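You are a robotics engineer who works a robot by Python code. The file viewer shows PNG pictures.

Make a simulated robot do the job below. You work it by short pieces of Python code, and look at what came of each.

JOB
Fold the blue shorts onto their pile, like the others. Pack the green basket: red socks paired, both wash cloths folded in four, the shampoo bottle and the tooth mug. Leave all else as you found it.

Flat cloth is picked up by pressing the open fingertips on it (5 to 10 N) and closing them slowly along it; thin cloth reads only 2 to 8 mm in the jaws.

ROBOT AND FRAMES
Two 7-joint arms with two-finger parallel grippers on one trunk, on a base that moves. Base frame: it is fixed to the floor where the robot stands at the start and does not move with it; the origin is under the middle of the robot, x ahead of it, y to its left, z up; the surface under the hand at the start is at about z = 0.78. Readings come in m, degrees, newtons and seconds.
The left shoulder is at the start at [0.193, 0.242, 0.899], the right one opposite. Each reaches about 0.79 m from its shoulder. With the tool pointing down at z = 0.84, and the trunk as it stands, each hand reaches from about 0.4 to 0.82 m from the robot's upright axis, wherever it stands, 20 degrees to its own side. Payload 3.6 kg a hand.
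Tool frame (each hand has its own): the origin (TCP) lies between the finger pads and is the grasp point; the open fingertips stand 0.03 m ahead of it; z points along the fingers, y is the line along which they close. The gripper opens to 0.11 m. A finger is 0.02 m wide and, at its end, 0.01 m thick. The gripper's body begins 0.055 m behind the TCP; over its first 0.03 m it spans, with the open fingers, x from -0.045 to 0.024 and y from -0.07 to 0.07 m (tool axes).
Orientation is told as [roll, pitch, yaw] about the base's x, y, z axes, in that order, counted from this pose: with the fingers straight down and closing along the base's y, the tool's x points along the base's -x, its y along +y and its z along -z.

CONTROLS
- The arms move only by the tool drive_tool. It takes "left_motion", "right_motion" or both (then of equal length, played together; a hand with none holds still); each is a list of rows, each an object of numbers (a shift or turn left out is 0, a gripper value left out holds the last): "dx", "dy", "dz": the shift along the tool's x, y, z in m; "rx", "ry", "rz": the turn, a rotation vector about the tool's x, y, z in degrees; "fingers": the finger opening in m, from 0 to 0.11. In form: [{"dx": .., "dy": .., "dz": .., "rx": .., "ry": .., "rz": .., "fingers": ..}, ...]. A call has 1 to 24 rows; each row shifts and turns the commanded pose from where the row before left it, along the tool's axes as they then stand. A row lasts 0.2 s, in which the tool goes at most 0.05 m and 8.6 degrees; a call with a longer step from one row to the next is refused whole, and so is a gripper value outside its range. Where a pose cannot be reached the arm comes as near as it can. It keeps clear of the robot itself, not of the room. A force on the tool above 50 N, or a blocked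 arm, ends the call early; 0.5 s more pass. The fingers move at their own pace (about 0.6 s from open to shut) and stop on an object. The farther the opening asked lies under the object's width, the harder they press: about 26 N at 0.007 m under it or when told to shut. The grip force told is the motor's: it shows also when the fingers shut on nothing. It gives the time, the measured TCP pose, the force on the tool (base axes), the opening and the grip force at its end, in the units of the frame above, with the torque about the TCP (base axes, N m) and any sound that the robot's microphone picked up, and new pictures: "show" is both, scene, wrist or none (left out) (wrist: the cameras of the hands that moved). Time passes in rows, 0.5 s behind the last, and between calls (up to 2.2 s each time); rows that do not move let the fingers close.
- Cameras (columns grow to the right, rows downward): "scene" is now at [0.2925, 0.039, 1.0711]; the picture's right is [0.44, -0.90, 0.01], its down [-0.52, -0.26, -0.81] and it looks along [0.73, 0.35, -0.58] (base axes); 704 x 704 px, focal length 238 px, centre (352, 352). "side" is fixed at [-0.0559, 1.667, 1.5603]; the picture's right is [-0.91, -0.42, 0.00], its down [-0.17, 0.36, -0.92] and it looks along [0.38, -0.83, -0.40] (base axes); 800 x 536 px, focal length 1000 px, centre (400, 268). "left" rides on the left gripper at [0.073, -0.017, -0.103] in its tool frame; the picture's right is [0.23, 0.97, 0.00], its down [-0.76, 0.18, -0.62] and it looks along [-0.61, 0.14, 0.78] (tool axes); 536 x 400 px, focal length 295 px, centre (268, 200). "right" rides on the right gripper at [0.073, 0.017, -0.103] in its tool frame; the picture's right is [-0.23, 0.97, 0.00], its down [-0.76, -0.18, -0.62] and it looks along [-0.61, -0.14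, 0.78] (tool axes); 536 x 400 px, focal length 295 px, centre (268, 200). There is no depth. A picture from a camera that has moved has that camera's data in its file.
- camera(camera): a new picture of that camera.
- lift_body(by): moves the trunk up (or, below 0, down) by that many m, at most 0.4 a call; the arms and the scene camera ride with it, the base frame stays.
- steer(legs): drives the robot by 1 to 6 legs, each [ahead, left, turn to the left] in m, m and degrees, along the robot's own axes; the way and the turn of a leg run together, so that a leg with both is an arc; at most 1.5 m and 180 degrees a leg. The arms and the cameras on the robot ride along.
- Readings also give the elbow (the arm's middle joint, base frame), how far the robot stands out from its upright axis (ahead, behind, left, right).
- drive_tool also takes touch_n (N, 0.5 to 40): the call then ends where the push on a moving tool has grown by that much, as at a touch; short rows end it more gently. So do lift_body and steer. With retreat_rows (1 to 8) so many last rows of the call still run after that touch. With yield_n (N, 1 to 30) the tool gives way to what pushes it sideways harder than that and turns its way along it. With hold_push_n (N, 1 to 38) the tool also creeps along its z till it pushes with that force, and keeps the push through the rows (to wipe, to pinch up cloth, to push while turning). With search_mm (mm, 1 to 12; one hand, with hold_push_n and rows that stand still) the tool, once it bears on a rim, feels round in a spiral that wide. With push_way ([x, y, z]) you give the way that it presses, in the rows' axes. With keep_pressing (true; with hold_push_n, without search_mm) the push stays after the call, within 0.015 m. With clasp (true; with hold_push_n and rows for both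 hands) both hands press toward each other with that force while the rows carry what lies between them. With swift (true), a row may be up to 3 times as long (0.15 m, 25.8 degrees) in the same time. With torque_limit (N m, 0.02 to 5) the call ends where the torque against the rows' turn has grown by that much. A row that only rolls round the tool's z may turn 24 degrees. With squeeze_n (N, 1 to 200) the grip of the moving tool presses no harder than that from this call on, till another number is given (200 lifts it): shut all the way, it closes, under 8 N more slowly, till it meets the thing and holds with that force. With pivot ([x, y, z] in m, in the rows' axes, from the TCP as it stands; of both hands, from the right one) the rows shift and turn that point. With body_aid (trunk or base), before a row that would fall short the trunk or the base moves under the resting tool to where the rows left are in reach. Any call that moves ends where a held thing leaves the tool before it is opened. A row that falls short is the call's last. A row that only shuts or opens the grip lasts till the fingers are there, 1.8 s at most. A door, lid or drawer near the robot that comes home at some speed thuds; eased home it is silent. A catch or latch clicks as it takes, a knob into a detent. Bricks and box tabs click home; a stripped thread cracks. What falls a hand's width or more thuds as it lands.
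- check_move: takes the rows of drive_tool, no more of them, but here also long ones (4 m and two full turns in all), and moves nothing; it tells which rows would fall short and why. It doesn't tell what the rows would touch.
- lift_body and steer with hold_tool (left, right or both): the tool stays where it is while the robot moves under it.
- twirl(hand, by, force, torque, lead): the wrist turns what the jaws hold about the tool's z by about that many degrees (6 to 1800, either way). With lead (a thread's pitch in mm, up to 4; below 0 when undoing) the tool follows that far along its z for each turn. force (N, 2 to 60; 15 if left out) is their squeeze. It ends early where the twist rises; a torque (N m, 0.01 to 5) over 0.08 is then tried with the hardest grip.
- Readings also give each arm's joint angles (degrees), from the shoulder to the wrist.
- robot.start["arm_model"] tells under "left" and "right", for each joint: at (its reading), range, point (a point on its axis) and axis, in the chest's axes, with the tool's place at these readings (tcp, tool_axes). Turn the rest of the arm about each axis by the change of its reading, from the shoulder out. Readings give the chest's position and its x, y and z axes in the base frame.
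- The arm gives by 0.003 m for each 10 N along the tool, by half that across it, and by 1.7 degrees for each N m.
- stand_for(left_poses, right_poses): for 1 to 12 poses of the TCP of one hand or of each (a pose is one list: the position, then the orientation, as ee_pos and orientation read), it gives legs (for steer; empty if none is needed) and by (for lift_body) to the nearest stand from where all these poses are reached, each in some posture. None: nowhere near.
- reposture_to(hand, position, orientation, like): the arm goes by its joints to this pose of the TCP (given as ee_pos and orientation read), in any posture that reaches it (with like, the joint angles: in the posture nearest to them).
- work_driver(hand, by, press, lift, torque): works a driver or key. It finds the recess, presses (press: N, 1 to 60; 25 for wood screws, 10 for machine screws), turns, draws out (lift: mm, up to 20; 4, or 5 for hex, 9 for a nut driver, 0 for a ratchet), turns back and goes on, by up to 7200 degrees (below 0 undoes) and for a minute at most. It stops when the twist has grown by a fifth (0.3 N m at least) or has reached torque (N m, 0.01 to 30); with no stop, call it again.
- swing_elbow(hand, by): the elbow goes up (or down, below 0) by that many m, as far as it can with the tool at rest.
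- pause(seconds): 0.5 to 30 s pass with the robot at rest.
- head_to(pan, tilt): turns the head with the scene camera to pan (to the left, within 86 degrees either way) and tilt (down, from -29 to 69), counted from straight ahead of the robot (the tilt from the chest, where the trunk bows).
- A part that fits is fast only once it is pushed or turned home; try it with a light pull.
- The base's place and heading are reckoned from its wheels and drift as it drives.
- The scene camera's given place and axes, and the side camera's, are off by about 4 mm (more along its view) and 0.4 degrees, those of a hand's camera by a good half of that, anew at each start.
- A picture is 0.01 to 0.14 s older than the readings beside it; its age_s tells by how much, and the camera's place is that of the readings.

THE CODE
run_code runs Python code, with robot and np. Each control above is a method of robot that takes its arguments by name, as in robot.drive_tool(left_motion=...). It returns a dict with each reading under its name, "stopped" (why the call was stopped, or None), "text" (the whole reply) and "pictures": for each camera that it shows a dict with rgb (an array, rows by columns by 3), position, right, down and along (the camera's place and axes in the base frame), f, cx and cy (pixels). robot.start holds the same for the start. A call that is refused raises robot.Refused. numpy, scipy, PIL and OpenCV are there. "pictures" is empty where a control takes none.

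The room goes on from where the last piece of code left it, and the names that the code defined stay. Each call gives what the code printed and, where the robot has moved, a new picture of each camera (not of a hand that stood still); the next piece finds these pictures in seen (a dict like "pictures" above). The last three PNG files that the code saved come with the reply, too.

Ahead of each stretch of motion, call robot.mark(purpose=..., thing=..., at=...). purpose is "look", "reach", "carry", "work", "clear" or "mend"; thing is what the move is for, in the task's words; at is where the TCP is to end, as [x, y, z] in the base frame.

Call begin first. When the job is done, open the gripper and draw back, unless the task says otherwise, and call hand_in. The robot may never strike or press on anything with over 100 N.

Request:
begin()

```text
The code runs in /workdir/runs/start0.
time_s: 0.0
left_ee_pos: [0.2724, 0.4904, 0.9734]
left_orientation: [-0.1, -0.2, -0.3]
left_force: [0.0, 0.0, 0.0]
left_torque: [0.0, 0.0, 0.0]
left_grip_width: 0.1102
left_finger_force: 0.1
left_joint angles: [143.3, 4.0, 50.8, 115.3, -3.9, 139.0, -8.7]
left_elbow: [0.4671, 0.286, 1.042]
right_ee_pos: [0.4458, 0.031, 0.9596]
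right_orientation: [0.2, -0.2, -0.1]
right_force: [0.0, 0.0, 0.0]
right_torque: [0.0, 0.0, 0.0]
right_grip_width: 0.1102
right_finger_force: 0.1
right_joint angles: [153.8, 7.3, -83.0, 93.3, -95.1, 121.0, -130.6]
right_elbow: [0.4481, -0.2532, 1.08]
trunk travel left (down, up): [-0.022, 0.741]
robot x, y, heading: [-0.0025, -0.0015, 0.2]
stands out: [0.52, 0.27, 0.56, 0.31]
chest position: [0.1567, 0.0002, 0.9157]
chest axes: [[0.8834, -0.0001, -0.4686], [0.0, 1.0, -0.0001], [0.4686, 0.0001, 0.8834]]
head pan, tilt: [26.1, 36.5]
at 0 s; pictures: scene, right, left, side
```

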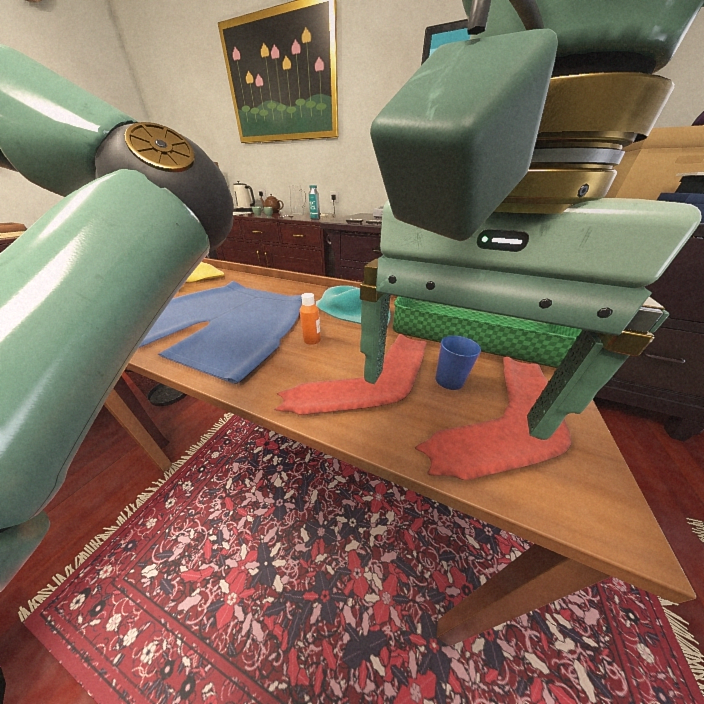

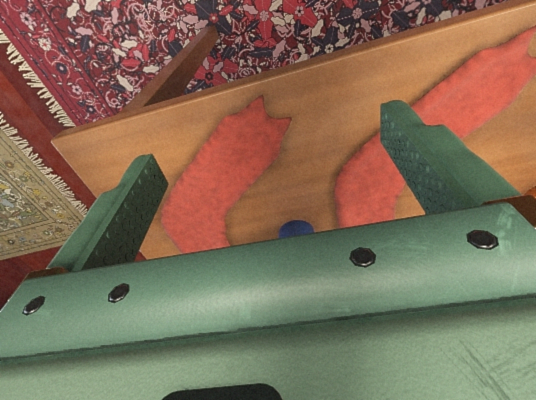

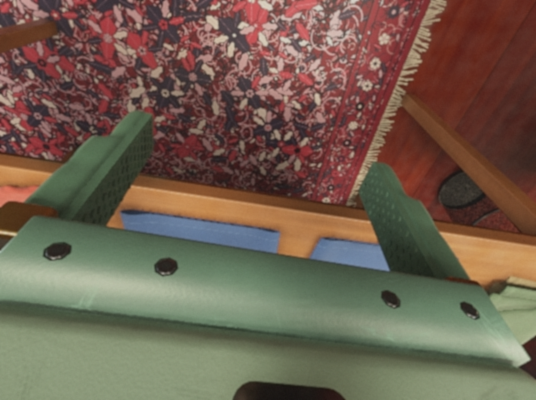

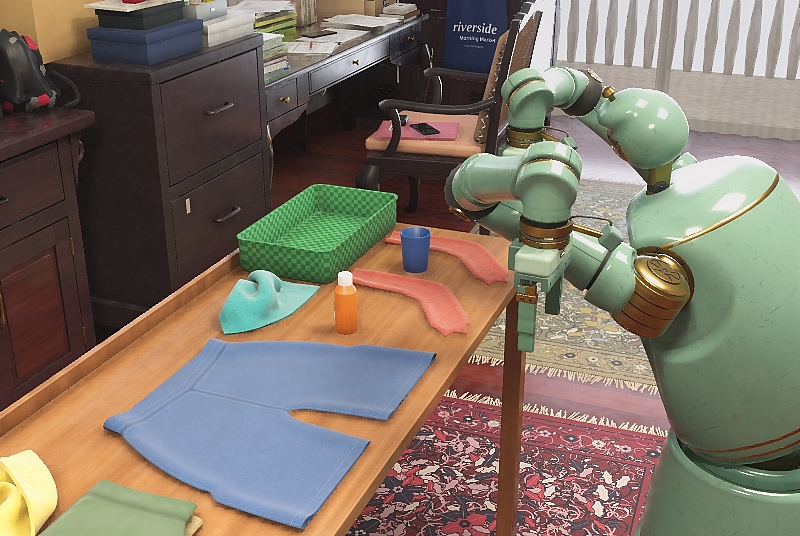

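```python
from PIL import Image
import json, os
S=robot.start
print([k for k in S.keys()])
for k,v in S['pictures'].items():
    print(k,{kk:(vv if kk!='rgb' else vv.shape) for kk,vv in v.items()})
print(S['arm_model'])
def save(p,name,box=None,s=1):
    im=Image.fromarray(p['rgb'] if isinstance(p,dict) else p)
    if box: im=im.crop(box)
    if s!=1: im=im.resize((int(im.width*s),int(im.height*s)),Image.LANCZOS)
    im.save(name)
save(S['pictures']['side'],'a.png',(0,150,560,536),2.5)
save(S['pictures']['scene'],'b.png',(100,230,704,620),2.2)
print(os.getcwd())
```

```text
['stopped', 'text', 'time_s', 'left_ee_pos', 'left_orientation', 'left_force', 'left_torque', 'left_grip_width', 'left_finger_force', 'left_joint angles', 'left_elbow', 'right_ee_pos', 'right_orientation', 'right_force', 'right_torque', 'right_grip_width', 'right_finger_force', 'right_joint angles', 'right_elbow', 'trunk travel left (down, up)', 'robot x, y, heading', 'stands out', 'chest position', 'chest axes', 'head pan, tilt', 'pictures', 'arm_model']
scene {'position': array([0.2925, 0.039 , 1.0711]), 'right': array([ 0.4396, -0.8982,  0.0091]), 'down': array([-0.5175, -0.2615, -0.8147]), 'along': array([ 0.7341,  0.3534, -0.5798]), 'f': 238.2, 'cx': 352.0, 'cy': 352.0, 'age_s': 0.017, 'rgb': (704, 704, 3)}
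right {'position': array([0.373 , 0.0469, 1.0628]), 'right': array([0.229 , 0.9734, 0.0026]), 'down': array([ 0.7593, -0.1803,  0.6253]), 'along': array([ 0.6091, -0.1412, -0.7803]), 'f': 294.6, 'cx': 268.0, 'cy': 200.0, 'age_s': 0.036, 'rgb': (400, 536, 3)}
left {'position': array([0.1997, 0.4727, 1.0753]), 'right': array([-0.2212,  0.9752, -0.0035]), 'down': array([0.7607, 0.1747, 0.6252]), 'along': array([ 0.6103,  0.1356, -0.7805]), 'f': 294.6, 'cx': 268.0, 'cy': 200.0, 'age_s': 0.033, 'rgb': (400, 536, 3)}
side {'position': array([-0.0559,  1.667 ,  1.5603]), 'right': array([-0.9093, -0.4161,  0.    ]), 'down': array([-0.1655,  0.3617, -0.9175]), 'along': array([ 0.3818, -0.8343, -0.3978]), 'f': 1000.2, 'cx': 400.0, 'cy': 268.0, 'age_s': 0.039, 'rgb': (536, 800, 3)}
{'left': {'at': [143.31, 4.03, 50.84, 115.3, -3.91, 138.99, -8.74], 'range': [[-66.0, 170.0], [-23.0, 147.0], [-147.0, 147.0], [2.0, 144.0], [-164.0, 164.0], [-164.0, 164.0], [-172.0, 172.0]], 'point': [[0.0397, 0.1735, 0.002], [0.0397, 0.2416, 0.002], [0.097, 0.2482, 0.0757], [0.2151, 0.2861, 0.2578], [0.1562, 0.3592, 0.2805], [0.0107, 0.4903, 0.2756], [0.0357, 0.4902, 0.2266]], 'axis': [[0.0001, -1.0, -0.0001], [-0.7896, -0.0001, 0.6137], [-0.6122, -0.0703, -0.7876], [-0.5849, -0.6301, 0.5108], [0.7427, -0.6692, 0.025], [-0.1146, -0.8558, 0.5045], [-0.4535, 0.0017, 0.8913]], 'slides': [False, False, False, False, False, False, False], 'tcp': [0.0969, 0.4899, 0.1063], 'tool_axes': [[-0.8913, 0.0057, -0.4535], [0.0058, 1.0, 0.001], [0.4535, -0.0017, -0.8913]]}, 'right': {'at': [153.77, 7.33, -83.01, 93.31, -95.13, 121.0, -130.56], 'range': [[-66.0, 170.0], [-23.0, 147.0], [-147.0, 147.0], [2.0, 144.0], [-164.0, 164.0], [-164.0, 164.0], [-172.0, 172.0]], 'point': [[0.0397, -0.1738, 0.0019], [0.0397, -0.2418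, 0.0019], [0.0824, -0.2538, 0.0843], [0.1806, -0.253, 0.2816], [0.1868, -0.1638, 0.3183], [0.1719, 0.0301, 0.3413], [0.1968, 0.0303, 0.2923]], 'axis': [[0.0001, -1.0, -0.0001], [0.8879, 0.0001, -0.4601], [0.4563, -0.1276, 0.8806], [-0.8884, -0.1208, 0.4428], [-0.0761, 0.9902, 0.1174], [-0.3596, 0.5655, -0.7422], [0.4535, 0.0032, -0.8912]], 'slides': [False, False, False, False, False, False, False], 'tcp': [0.2581, 0.0308, 0.172], 'tool_axes': [[-0.8912, 0.0013, -0.4535], [-0.0003, 1.0, 0.0035], [0.4535, 0.0032, -0.8912]]}}
/workdir/runs/start0
at 0 s; pictures: a.png, b.png
```

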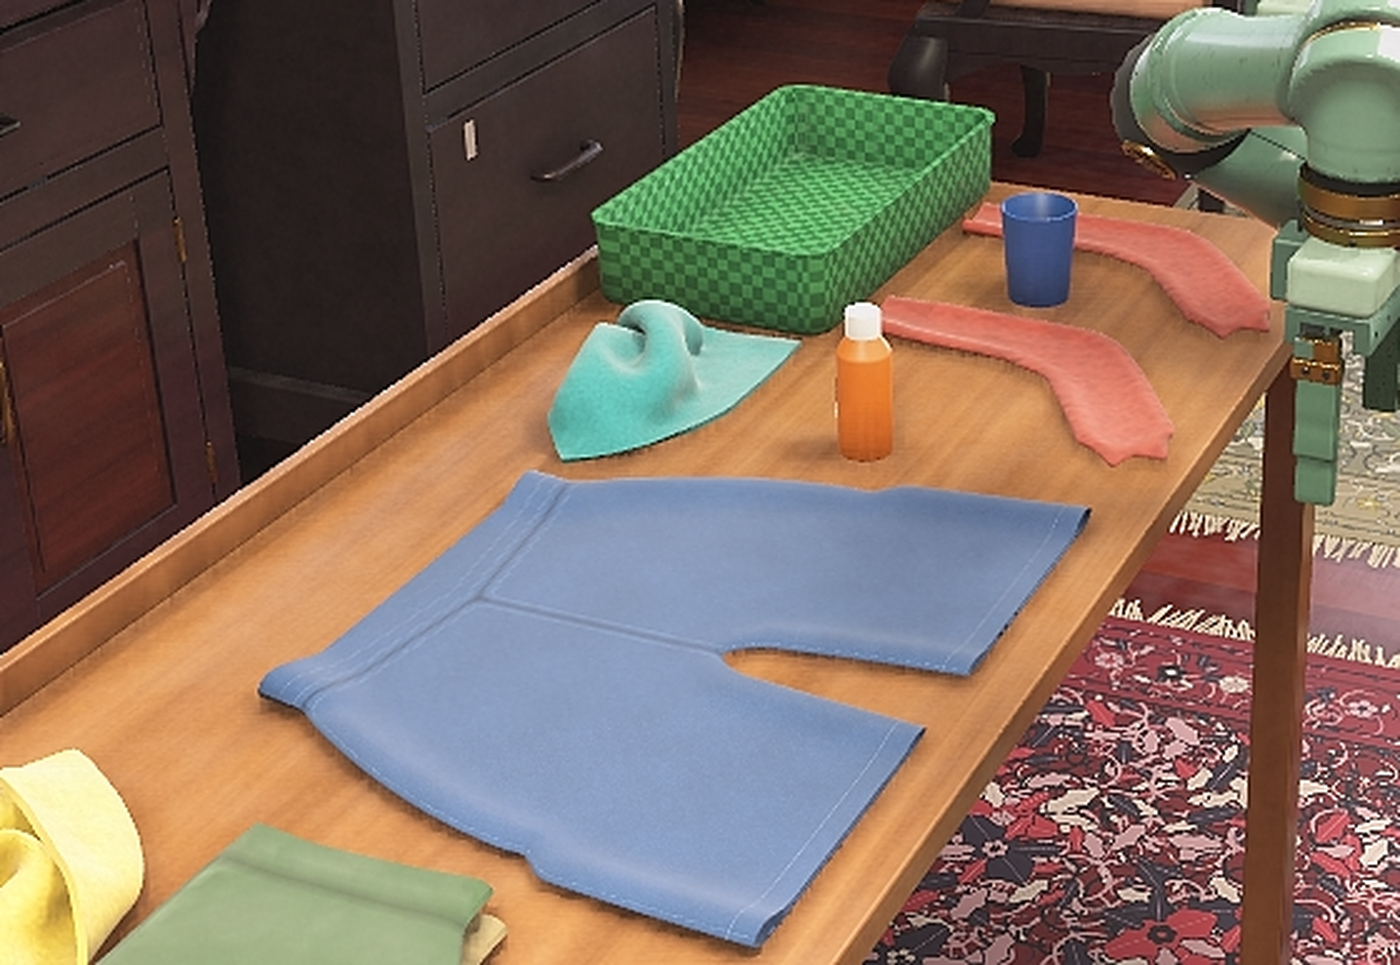

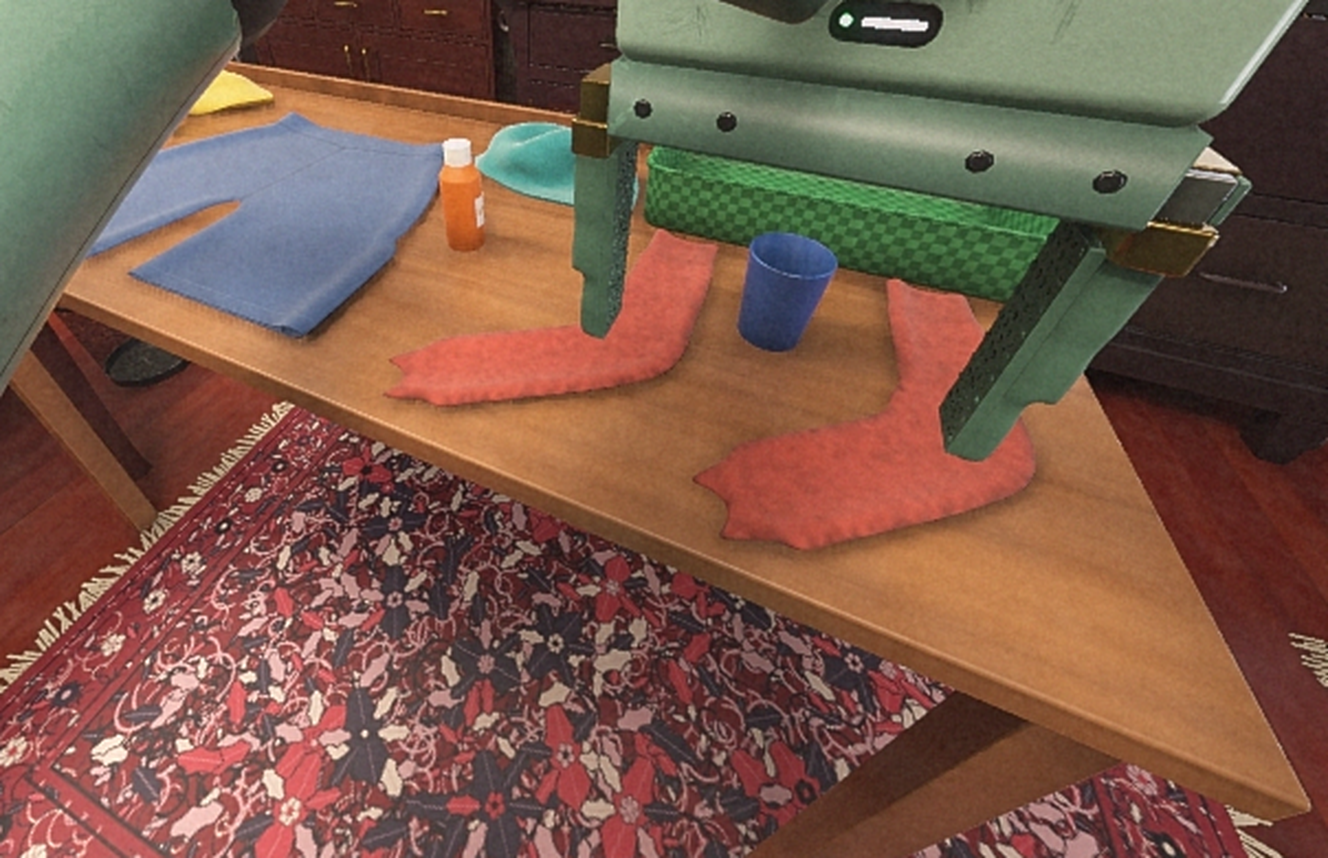

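```python
import cv2
from PIL import ImageDraw
def ray(p,u,v):
    d=np.array(p['along'])+np.array(p['right'])*(u-p['cx'])/p['f']+np.array(p['down'])*(v-p['cy'])/p['f']
    return np.array(p['position']),d/np.linalg.norm(d)
def onz(p,u,v,z=0.78):
    o,d=ray(p,u,v); return o+d*(z-o[2])/d[2]
def proj(p,X):
    d=np.asarray(X,float)-np.array(p['position'])
    zc=d@np.array(p['along'])
    return np.stack([p['cx']+p['f']*(d@np.array(p['right']))/zc,p['cy']+p['f']*(d@np.array(p['down']))/zc],-1)
def tri(obs):
    A=np.zeros((3,3));b=np.zeros(3)
    for p,u,v in obs:
        o,d=ray(p,u,v);M=np.eye(3)-np.outer(d,d);A+=M;b+=M@o
    X=np.linalg.solve(A,b)
    return X,[np.round(proj(p,X)-[u,v],1) for p,u,v in obs]
def ortho(p,name,x0=0.3,x1=1.1,y0=-0.3,y1=1.4,z=0.78,res=0.001,grid=0.1,pts=None):
    # up = +x, left = +y
    xs=np.arange(x1,x0,-res);ys=np.arange(y1,y0,-res)
    X,Y=np.meshgrid(xs,ys,indexing='ij')
    P=np.stack([X,Y,np.full_like(X,z)],-1)
    uv=proj(p,P).astype(np.float32)
    zc=(P-np.array(p['position']))@np.array(p['along'])
    uv[zc<0.02]=-100
    out=cv2.remap(p['rgb'],uv[...,0]-0.5,uv[...,1]-0.5,cv2.INTER_CUBIC)
    im=Image.fromarray(out);dr=ImageDraw.Draw(im,'RGBA')
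    if grid:
        for x in np.arange(np.ceil(x0/grid)*grid,x1,grid):
            r=(x1-x)/res;dr.line([(0,r),(im.width,r)],fill=(255,255,255,70));dr.text((2,r),'%.2f'%x,fill=(255,255,0,255))
        for y in np.arange(np.ceil(y0/grid)*grid,y1,grid):
            c=(y1-y)/res;dr.line([(c,0),(c,im.height)],fill=(255,255,255,70));dr.text((c+2,2),'%.2f'%y,fill=(255,255,0,255))
    if pts is not None:
        for q in pts:
            c=(y1-q[1])/res;r=(x1-q[0])/res;dr.ellipse([c-3,r-3,c+3,r+3],outline=(255,0,255,255))
    if name: im.save(name)
    return im
P0=S['pictures']
ortho(P0['side'],'a.png',res=0.0012)
ortho(P0['scene'],'b.png',res=0.0012)
for nm,a,b in [('waist R',(530/2.5,150+471/2.5),None),('x',None,None)]: pass
print(tri([(P0['side'],1090/2.5,150+510/2.5),(P0['scene'],100+303/2.2,230+335/2.2)]))
print(tri([(P0['side'],970/2.5,150+674/2.5),(P0['scene'],100+131/2.2,230+273/2.2)]))
print(tri([(P0['side'],864/2.5,150+307/2.5),(P0['scene'],100+457/2.2,230+142/2.2)]))
print(tri([(P0['side'],1039/2.5,150+203/2.5),(P0['scene'],100+792/2.2,230+255/2.2)]))
print(tri([(P0['side'],1113/2.5,150+466/2.5),(P0['scene'],100+390/2.2,230+360/2.2)]))
print(tri([(P0['side'],1167/2.5,150+458/2.5),(P0['scene'],100+385/2.2,230+394/2.2)]))
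```

```text
(array([0.48222206, 0.34733305, 0.79012324]), [array([1.1, 1. ]), array([ 0.7, -1.2])])
(array([0.47202337, 0.55324327, 0.78777671]), [array([0.4, 0.4]), array([ 0.2, -0.4])])
(array([0.66187927, 0.31594394, 0.888816  ]), [array([0.1, 0.4]), array([ 0.1, -0.3])])
(array([0.66363848, 0.0202222 , 0.85624621]), [array([0.4, 1.1]), array([ 0.6, -1.3])])
(array([0.49596317, 0.27360877, 0.78408781]), [array([1.2, 1.1]), array([ 0.7, -1.5])])
(array([0.46585511, 0.25206826, 0.78701895]), [array([1. , 0.8]), array([ 0.6, -1.3])])
at 0 s; pictures: a.png, b.png
```

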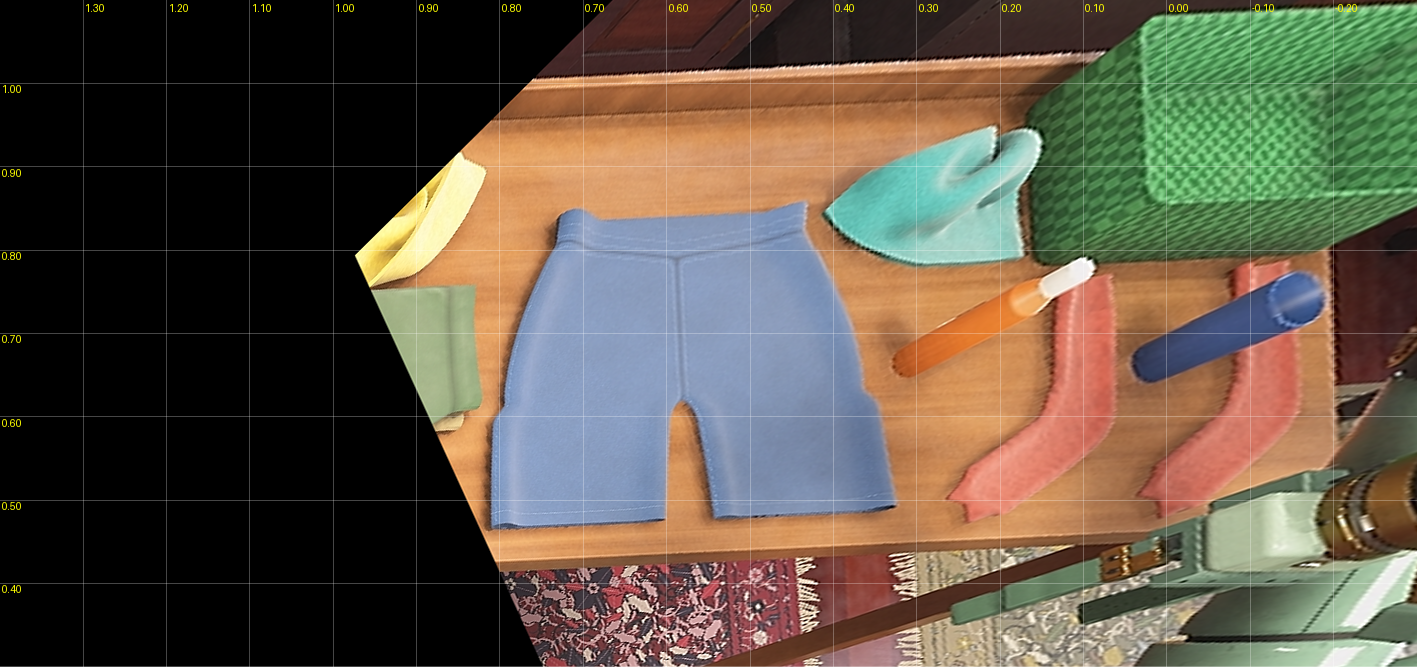

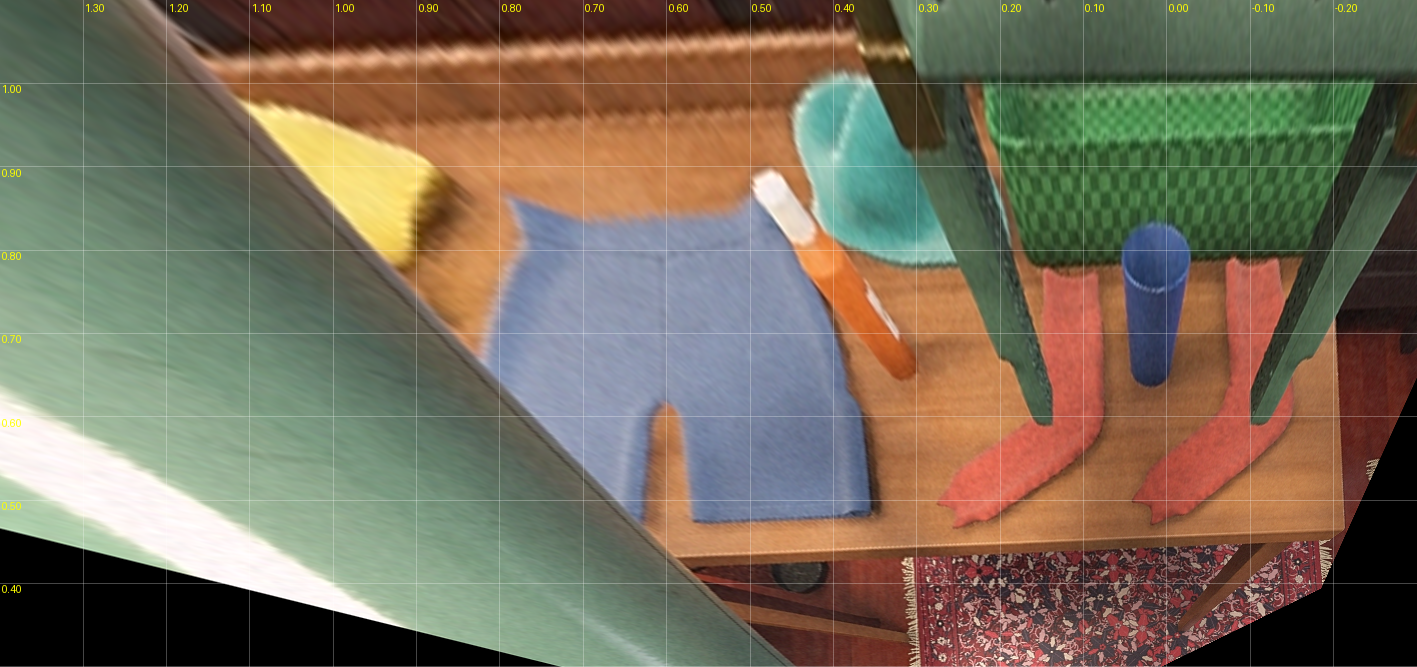

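```python
save(S['pictures']['side'],'a.png',(400,40,800,536),2)
for L,R in [([[0.5,0.8,0.8,0,0,0],[0.82,0.73,0.8,0,0,0]],[[0.5,0.36,0.8,0,0,0],[0.82,0.45,0.8,0,0,0]]),
            ([[0.88,0.9,0.81,0,0,0]],None),([[0.88,0.9,1.1,0,0,0]],None)]:
    try:
        kw={}
        if L: kw['left_poses']=L
        if R: kw['right_poses']=R
        r=robot.stand_for(**kw);print(r['text'])
    except Exception as e: print('E',e)
print([m for m in dir(robot) if not m.startswith('_')])
```

```text
legs: [[0.3, 0.525, 0.0]]
by: 0.3
legs: [[0.3, 0.45, 0.0], [0.0, 0.0, -15.0]]
by: 0.2
legs: [[0.3, 0.525, 0.0], [0.0, 0.0, -15.0]]
by: 0.3
['Refused', 'start']
at 0 s; pictures: scene, side, a.png
```

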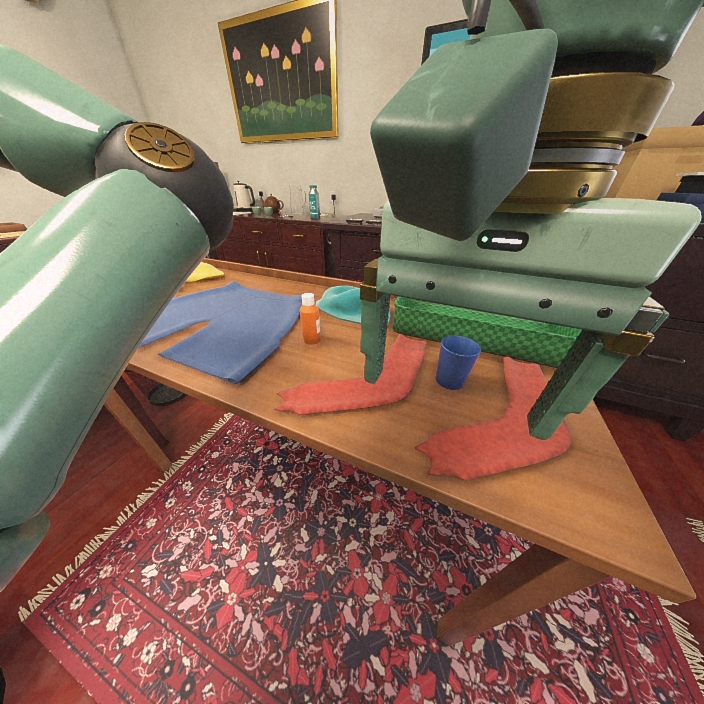

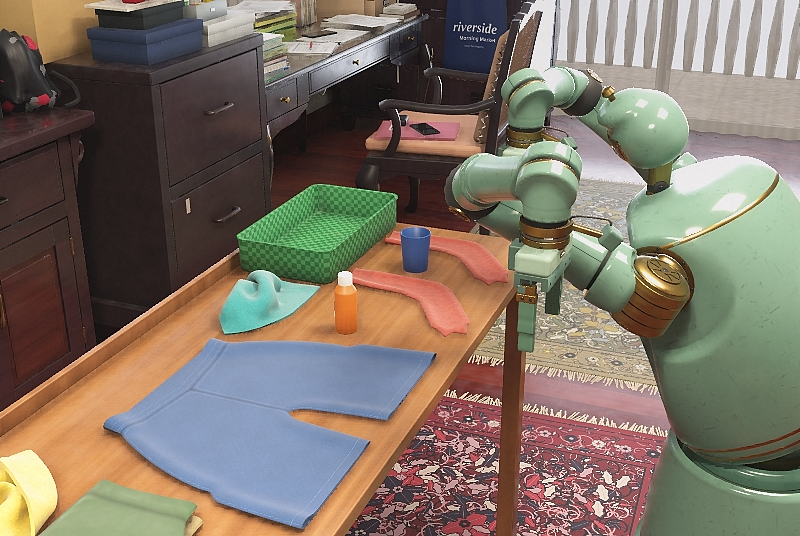

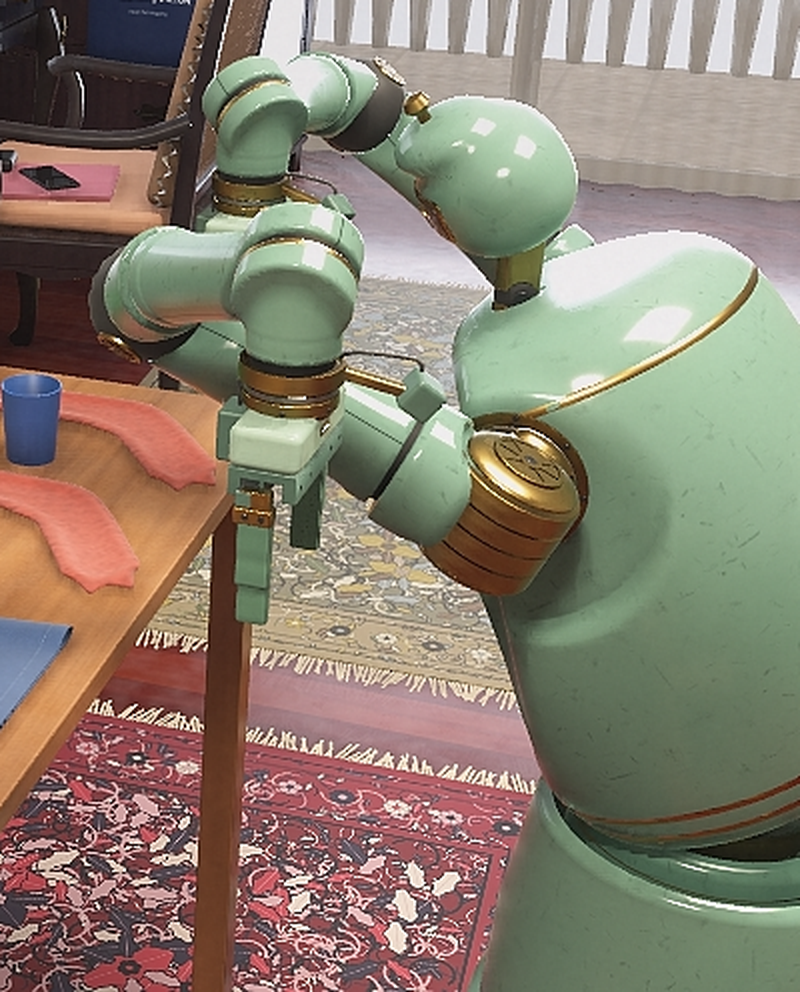

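```python
robot.mark(purpose="reach",thing="blue shorts",at=[0.27,0.49,1.22])
r=robot.lift_body(by=0.25);print(r['text'])
```

```text
time_s: 3.6
left_ee_pos: [0.2736, 0.4884, 1.2207]
left_orientation: [-0.1, -0.1, -0.3]
left_force: [-0.1, 0.0, -0.2]
left_torque: [-0.01, -0.02, 0.0]
left_grip_width: 0.1102
left_finger_force: 0.0
left_joint angles: [120.3, -5.5, 60.3, 105.0, -0.8, 147.5, 8.4]
left_elbow: [0.3707, 0.2369, 1.2761]
right_ee_pos: [0.4467, 0.0297, 1.2075]
right_orientation: [-0.1, -0.3, -0.1]
right_force: [-0.2, -0.2, -0.1]
right_torque: [0.02, -0.04, 0.01]
right_grip_width: 0.1102
right_finger_force: 0.0
right_joint angles: [137.5, 1.3, -101.0, 68.6, -90.6, 117.7, -154.0]
right_elbow: [0.334, -0.22, 1.3401]
trunk travel left (down, up): [-0.272, 0.491]
robot x, y, heading: [-0.0024, -0.0015, 0.2]
stands out: [0.5, 0.27, 0.56, 0.3]
chest position: [0.0399, 0.0001, 1.163]
chest axes: [[0.9879, -0.0001, -0.1551], [0.0001, 1.0, -0.0001], [0.1551, 0.0001, 0.9879]]
head pan, tilt: [26.1, 36.5]
at 4 s; pictures: scene, right, left, side
```

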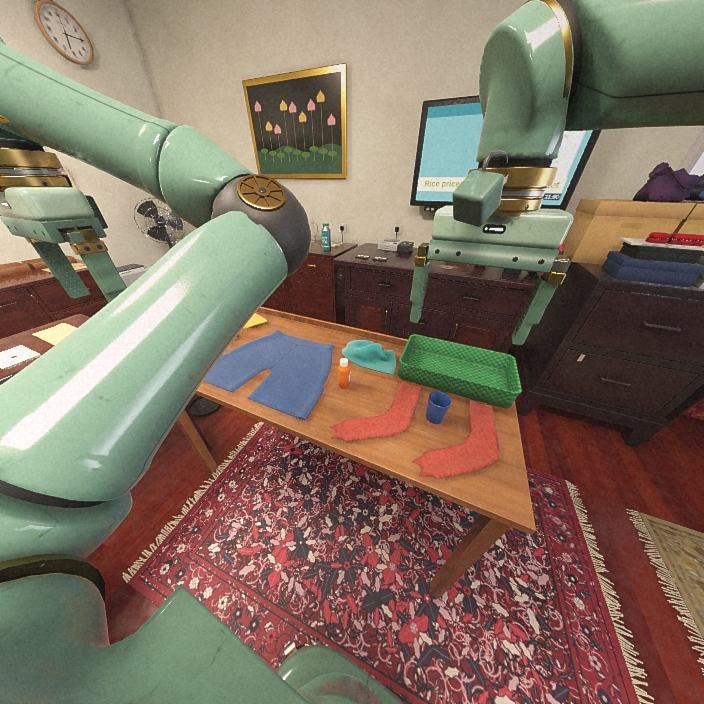

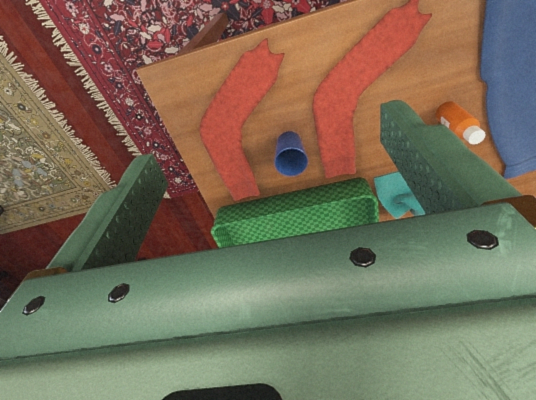

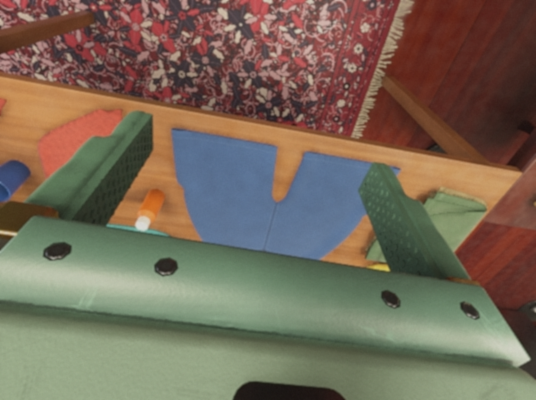

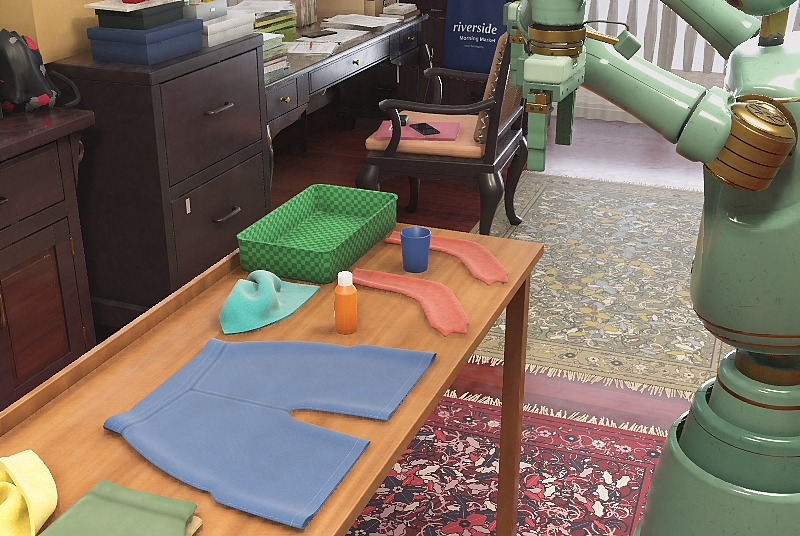

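```python
P1=dict(seen)
ortho(P1['left'],'a.png',res=0.0012)
ortho(P1['scene'],'b.png',res=0.0012)
p=P1['side']
for u,v in [(692,290),(700,200),(718,370),(693,410),(670,440),(640,530)]:
    o,d=ray(p,u,v)
    # closest approach to the upright axis
    t=-(o[:2]@d[:2])/(d[:2]@d[:2]);X=o+t*d;print((u,v),X.round(3),np.hypot(*X[:2]).round(3))
print(P1['scene'])
```

```text
(692, 290) [0.14  0.017 0.833] 0.141
(700, 200) [0.146 0.018 0.998] 0.147
(718, 370) [0.08  0.006 0.683] 0.08
(693, 410) [0.112 0.011 0.594] 0.113
(670, 440) [0.145 0.018 0.524] 0.146
(640, 530) [0.179 0.026 0.313] 0.181
{'position': array([0.1439, 0.0389, 1.3324]), 'right': array([ 0.4395, -0.8982,  0.0088]), 'down': array([-0.5179, -0.2614, -0.8145]), 'along': array([ 0.7339,  0.3534, -0.5801]), 'f': 238.2, 'cx': 352.0, 'cy': 352.0, 'age_s': 0.042, 'rgb': array([[[187, 174, 153],
        [192, 176, 155],
        [187, 171, 149],
        ...,
        [162, 184, 153],
        [162, 185, 152],
        [163, 187, 158]],

       [[192, 178, 155],
        [192, 178, 156],
        [192, 176, 154],
        ...,
        [159, 182, 152],
        [159, 182, 152],
        [156, 180, 154]],

       [[192, 178, 156],
        [195, 180, 159],
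        [193, 180, 157],
        ...,
        [161, 186, 155],
        [160, 184, 154],
        [158, 184, 154]],

       ...,

       [[ 90, 103,  87],
        [ 88, 101,  85],
        [ 91, 101,  84],
        ...,
        [123,  58,  48],
        [121,  57,  47],
        [125,  56,  45]],

       [[ 89, 107,  87],
        [ 85, 101,  84],
        [ 86, 101,  86],
        ...,
        [127,  60,  50],
        [129,  62,  52],
        [125,  57,  46]],

       [[ 86, 107,  86],
        [ 88, 106,  87],
        [ 85, 105,  88],
        ...,
        [129,  61,  52],
        [125,  59,  51],
        [120,  53,  41]]], shape=(704, 704, 3), dtype=uint8)}
at 4 s; pictures: a.png, b.png
```

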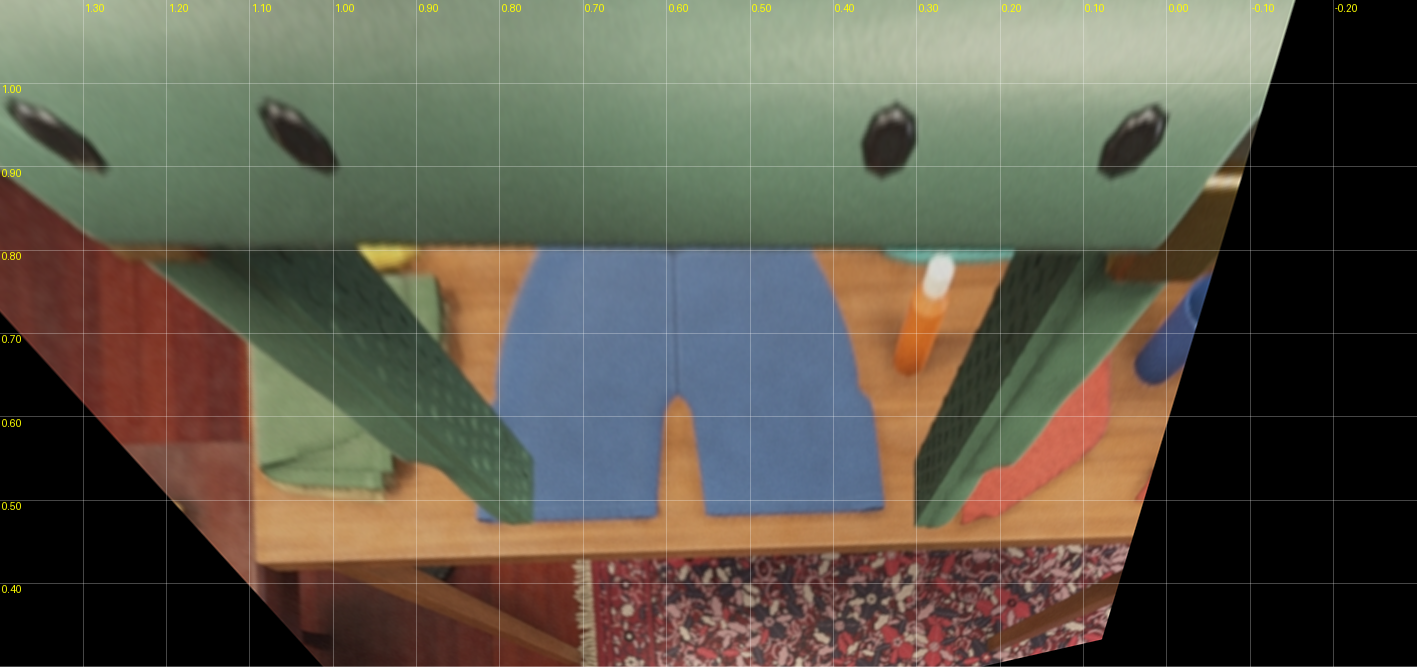

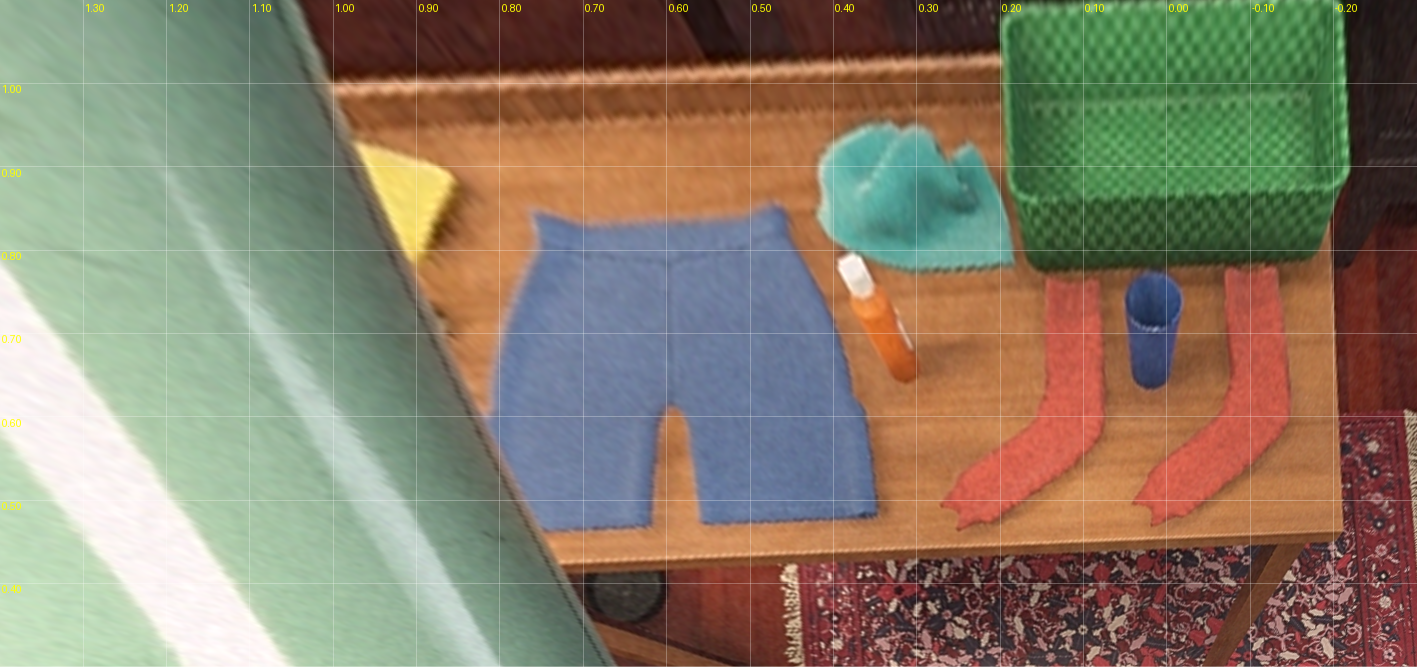

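```python
from scipy.spatial.transform import Rotation as Rot, Slerp
from scipy.optimize import least_squares
R0=np.diag([-1.,1,-1])
def Rm(o): return Rot.from_euler('xyz',o,degrees=True).as_matrix()@R0
def eul(R): return Rot.from_matrix(R@R0.T).as_euler('xyz',degrees=True)
AM=S['arm_model']
def fk_chest(h,q):
    m=AM[h];R=np.eye(3);t=np.zeros(3);pts=[]
    for i in range(7):
        a=np.array(m['axis'][i]);a=a/np.linalg.norm(a);p=np.array(m['point'][i])
        pts.append(R@p+t)
        Ri=Rot.from_rotvec(a*np.radians(q[i]-m['at'][i])).as_matrix()
        t=t+R@(p-Ri@p);R=R@Ri
    return R@np.array(m['tcp'])+t,R@np.array(m['tool_axes']).T,np.array(pts)
def chest(r): return np.array(r['chest position']),np.array(r['chest axes']).T
def fk(h,q,C):
    p,R,pts=fk_chest(h,q);return C[0]+C[1]@p,C[1]@R,C[0]+pts@C[1].T
for h in ['left','right']:
    p,R,pts=fk(h,r[h+'_joint angles'],chest(r));print(p.round(4),eul(R).round(1),r[h+'_ee_pos']);print(pts.round(3))
def ik(h,p,R,C,q0,w=0.002):
    lo=np.array(AM[h]['range'])[:,0]+2;hi=np.array(AM[h]['range'])[:,1]-2
    q0=np.clip(np.array(q0,float),lo+.01,hi-.01)
    def f(q):
        pp,RR,_=fk(h,q,C)
        return np.r_[(pp-p)*100,Rot.from_matrix(RR@R.T).as_rotvec()*20,(q-q0)*w]
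    s=least_squares(f,q0,bounds=(lo,hi),max_nfev=60)
    e=f(s.x);return s.x,np.linalg.norm(e[:3])/100,np.degrees(np.linalg.norm(e[3:6])/20)
print(onz(P1['scene'],203,405,0.0))
last=r
```

```text
[0.2947 0.4883 1.2157] [-0.   1.1 -0.3] [0.2736, 0.4884, 1.2207]
[[0.079 0.174 1.159]
 [0.079 0.242 1.159]
 [0.167 0.233 1.191]
 [0.368 0.237 1.281]
 [0.363 0.32  1.33 ]
 [0.298 0.489 1.406]
 [0.297 0.488 1.351]]
[0.4677 0.0297 1.1991] [ 0.1  0.8 -0.1] [0.4467, 0.0297, 1.2075]
[[ 0.079 -0.174  1.159]
 [ 0.079 -0.242  1.159]
 [ 0.154 -0.244  1.216]
 [ 0.331 -0.22   1.344]
 [ 0.389 -0.148  1.371]
 [ 0.47   0.029  1.389]
 [ 0.47   0.03   1.334]]
[0.74117493 1.52811571 0.        ]
at 4 s; pictures: none, as the robot has not moved
```

```python
def tips(p,R,w): return [p+R@np.array([sx*0.01,s*(w/2+sy),0.03]) for s in(-1,1) for sx in (-1,1) for sy in (0,0.01)]
def overlay(pic,sets,name,box=None,s=3):
    im=Image.fromarray(pic['rgb'])
    if box is None: box=(0,0,im.width,im.height)
    im=im.crop(box);im=im.resize((int(im.width*s),int(im.height*s)),Image.LANCZOS);dr=ImageDraw.Draw(im)
    for pts,col in sets:
        for X in pts:
            u,v=proj(pic,X);u=(u-box[0])*s;v=(v-box[1])*s;dr.ellipse([u-2,v-2,u+2,v+2],fill=col)
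    im.save(name)
def sets_for(r):
    A=[];B=[]
    for h in ['left','right']:
        A+=tips(np.array(r[h+'_ee_pos']),Rm(r[h+'_orientation']),r[h+'_grip_width'])
        p,R,_=fk(h,r[h+'_joint angles'],chest(r));B+=tips(p,R,r[h+'_grip_width'])
    return [(A,'yellow'),(B,'magenta')]
overlay(P0['side'],sets_for(S),'a.png',(460,220,620,380),5)
overlay(P0['scene'],sets_for(S),'b.png',(330,250,630,480),3)
overlay(P1['scene'],sets_for(r),'c.png',(0,200,630,380),2.2)
```

```text
at 4 s; pictures: a.png, b.png, c.png
```

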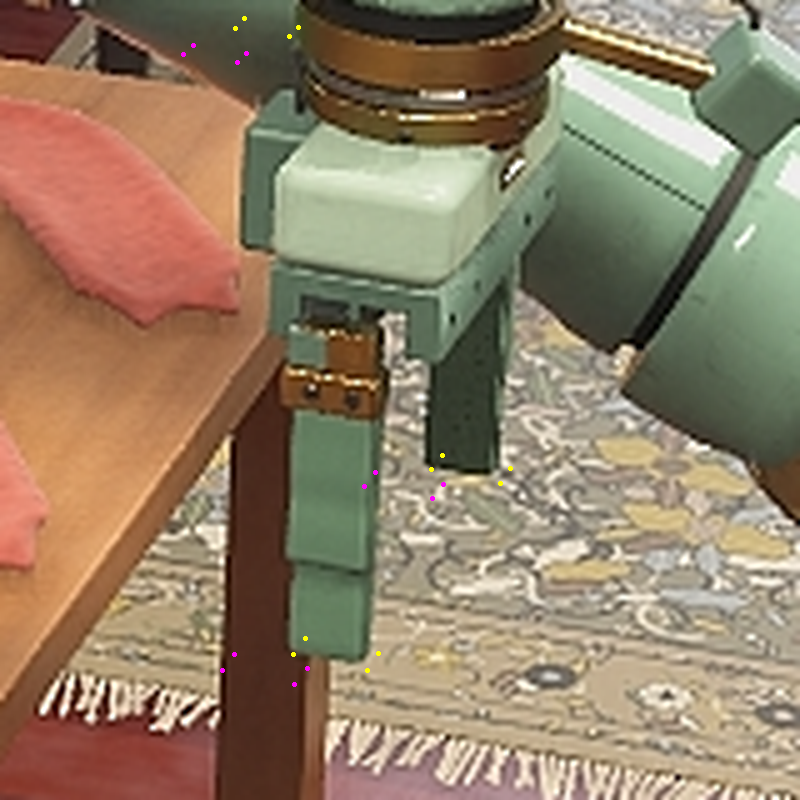

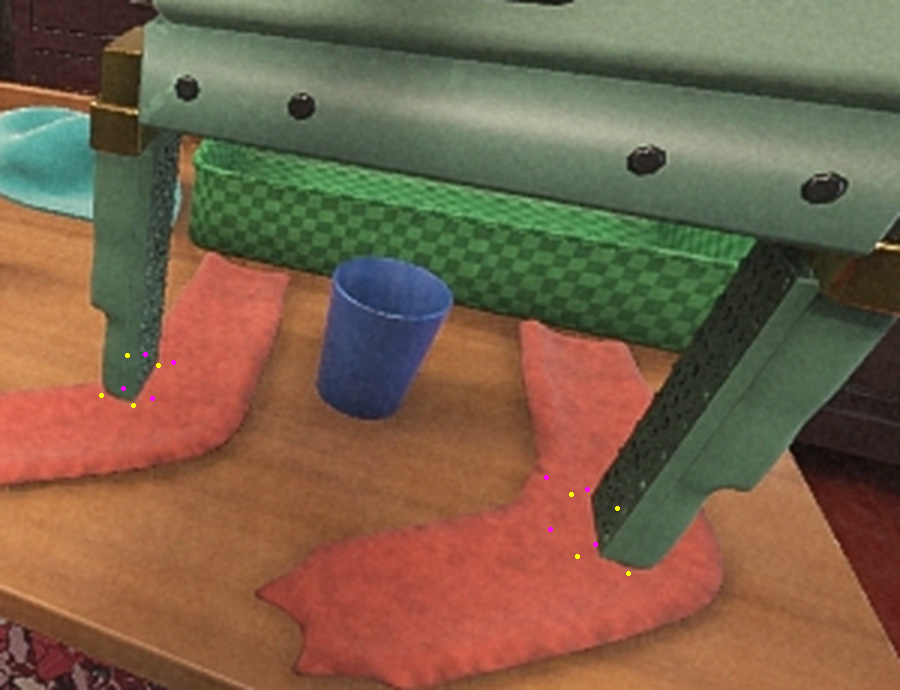

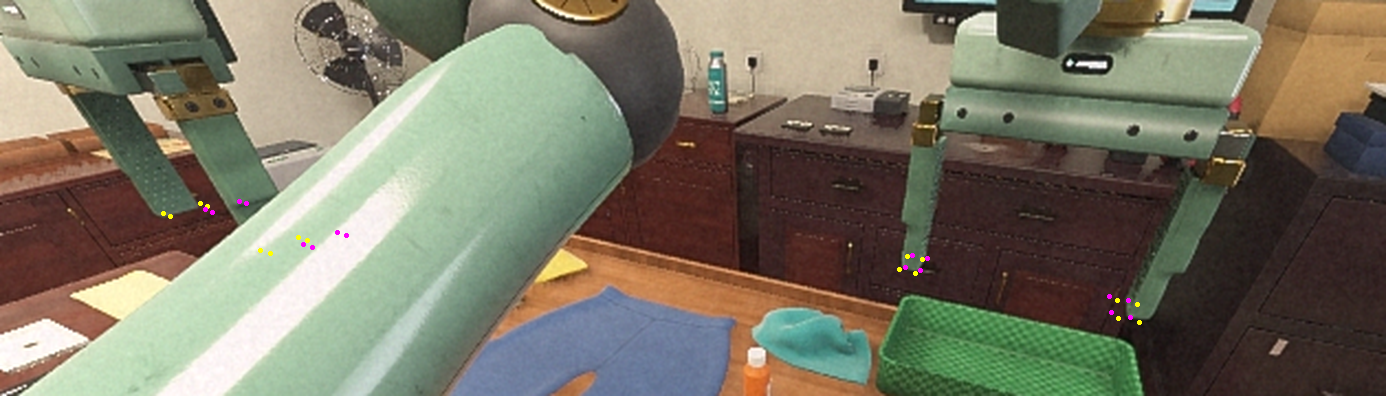

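```python
def brief(r):
    ks=['time_s','stopped','left_ee_pos','left_orientation','left_force','left_grip_width','left_finger_force','left_joint angles','right_ee_pos','right_orientation','right_force','right_grip_width','right_finger_force','right_joint angles','robot x, y, heading','chest position']
    for k in ks: print(k,r.get(k),end='; ')
    print()
    for l in r['text'].split('\n'):
        if l.split(':')[0] not in r or l.startswith('sound'): print('  >>',l)
robot.mark(purpose="reach",thing="blue shorts",at=[0.49,1.09,1.22])
r=robot.steer(legs=[[0.21,0.60,0]]);last=r;brief(r)
r=robot.head_to(pan=0,tilt=58);last=r;print(r['text'])
```

```text
time_s 7.8; stopped None; left_ee_pos [0.4931, 1.0872, 1.2225]; left_orientation [0.0, -0.1, -0.9]; left_force [-0.2, 0.0, 0.0]; left_grip_width 0.1102; left_finger_force 0.0; left_joint angles [122.4, -4.4, 59.0, 107.7, -1.0, 144.9, 6.1]; right_ee_pos [0.662, 0.6267, 1.2092]; right_orientation [0.3, -0.2, -0.7]; right_force [0.0, 0.0, -0.1]; right_grip_width 0.1102; right_finger_force 0.1; right_joint angles [139.1, 3.3, -98.5, 74.4, -90.1, 116.7, -148.9]; robot x, y, heading [0.2112, 0.604, -0.8]; chest position [0.277, 0.6002, 1.1638]; 
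time_s: 9.1
left_ee_pos: [0.4932, 1.0875, 1.2224]
left_orientation: [0.0, -0.1, -0.9]
left_force: [-0.2, -0.2, 0.0]
left_torque: [0.02, -0.03, 0.0]
left_grip_width: 0.1102
left_finger_force: 0.1
left_joint angles: [122.4, -4.4, 59.0, 107.7, -1.0, 144.9, 6.1]
left_elbow: [0.5831, 0.8401, 1.2869]
right_ee_pos: [0.6621, 0.6269, 1.2091]
right_orientation: [0.3, -0.2, -0.7]
right_force: [0.0, 0.1, 0.0]
right_torque: [-0.02, 0.01, 0.01]
right_grip_width: 0.1102
right_finger_force: 0.0
right_joint angles: [139.1, 3.3, -98.5, 74.4, -90.1, 116.7, -148.9]
right_elbow: [0.539, 0.3671, 1.3488]
trunk travel left (down, up): [-0.271, 0.492]
robot x, y, heading: [0.2113, 0.604, -0.8]
stands out: [0.5, 0.31, 0.56, 0.3]
chest position: [0.2771, 0.6004, 1.1638]
chest axes: [[0.9845, -0.0106, -0.1751], [0.0107, 0.9999, -0.0001], [0.1751, -0.0018, 0.9846]]
head pan, tilt: [-0.1, 58.0]
at 9 s; pictures: scene, right, left, side
```

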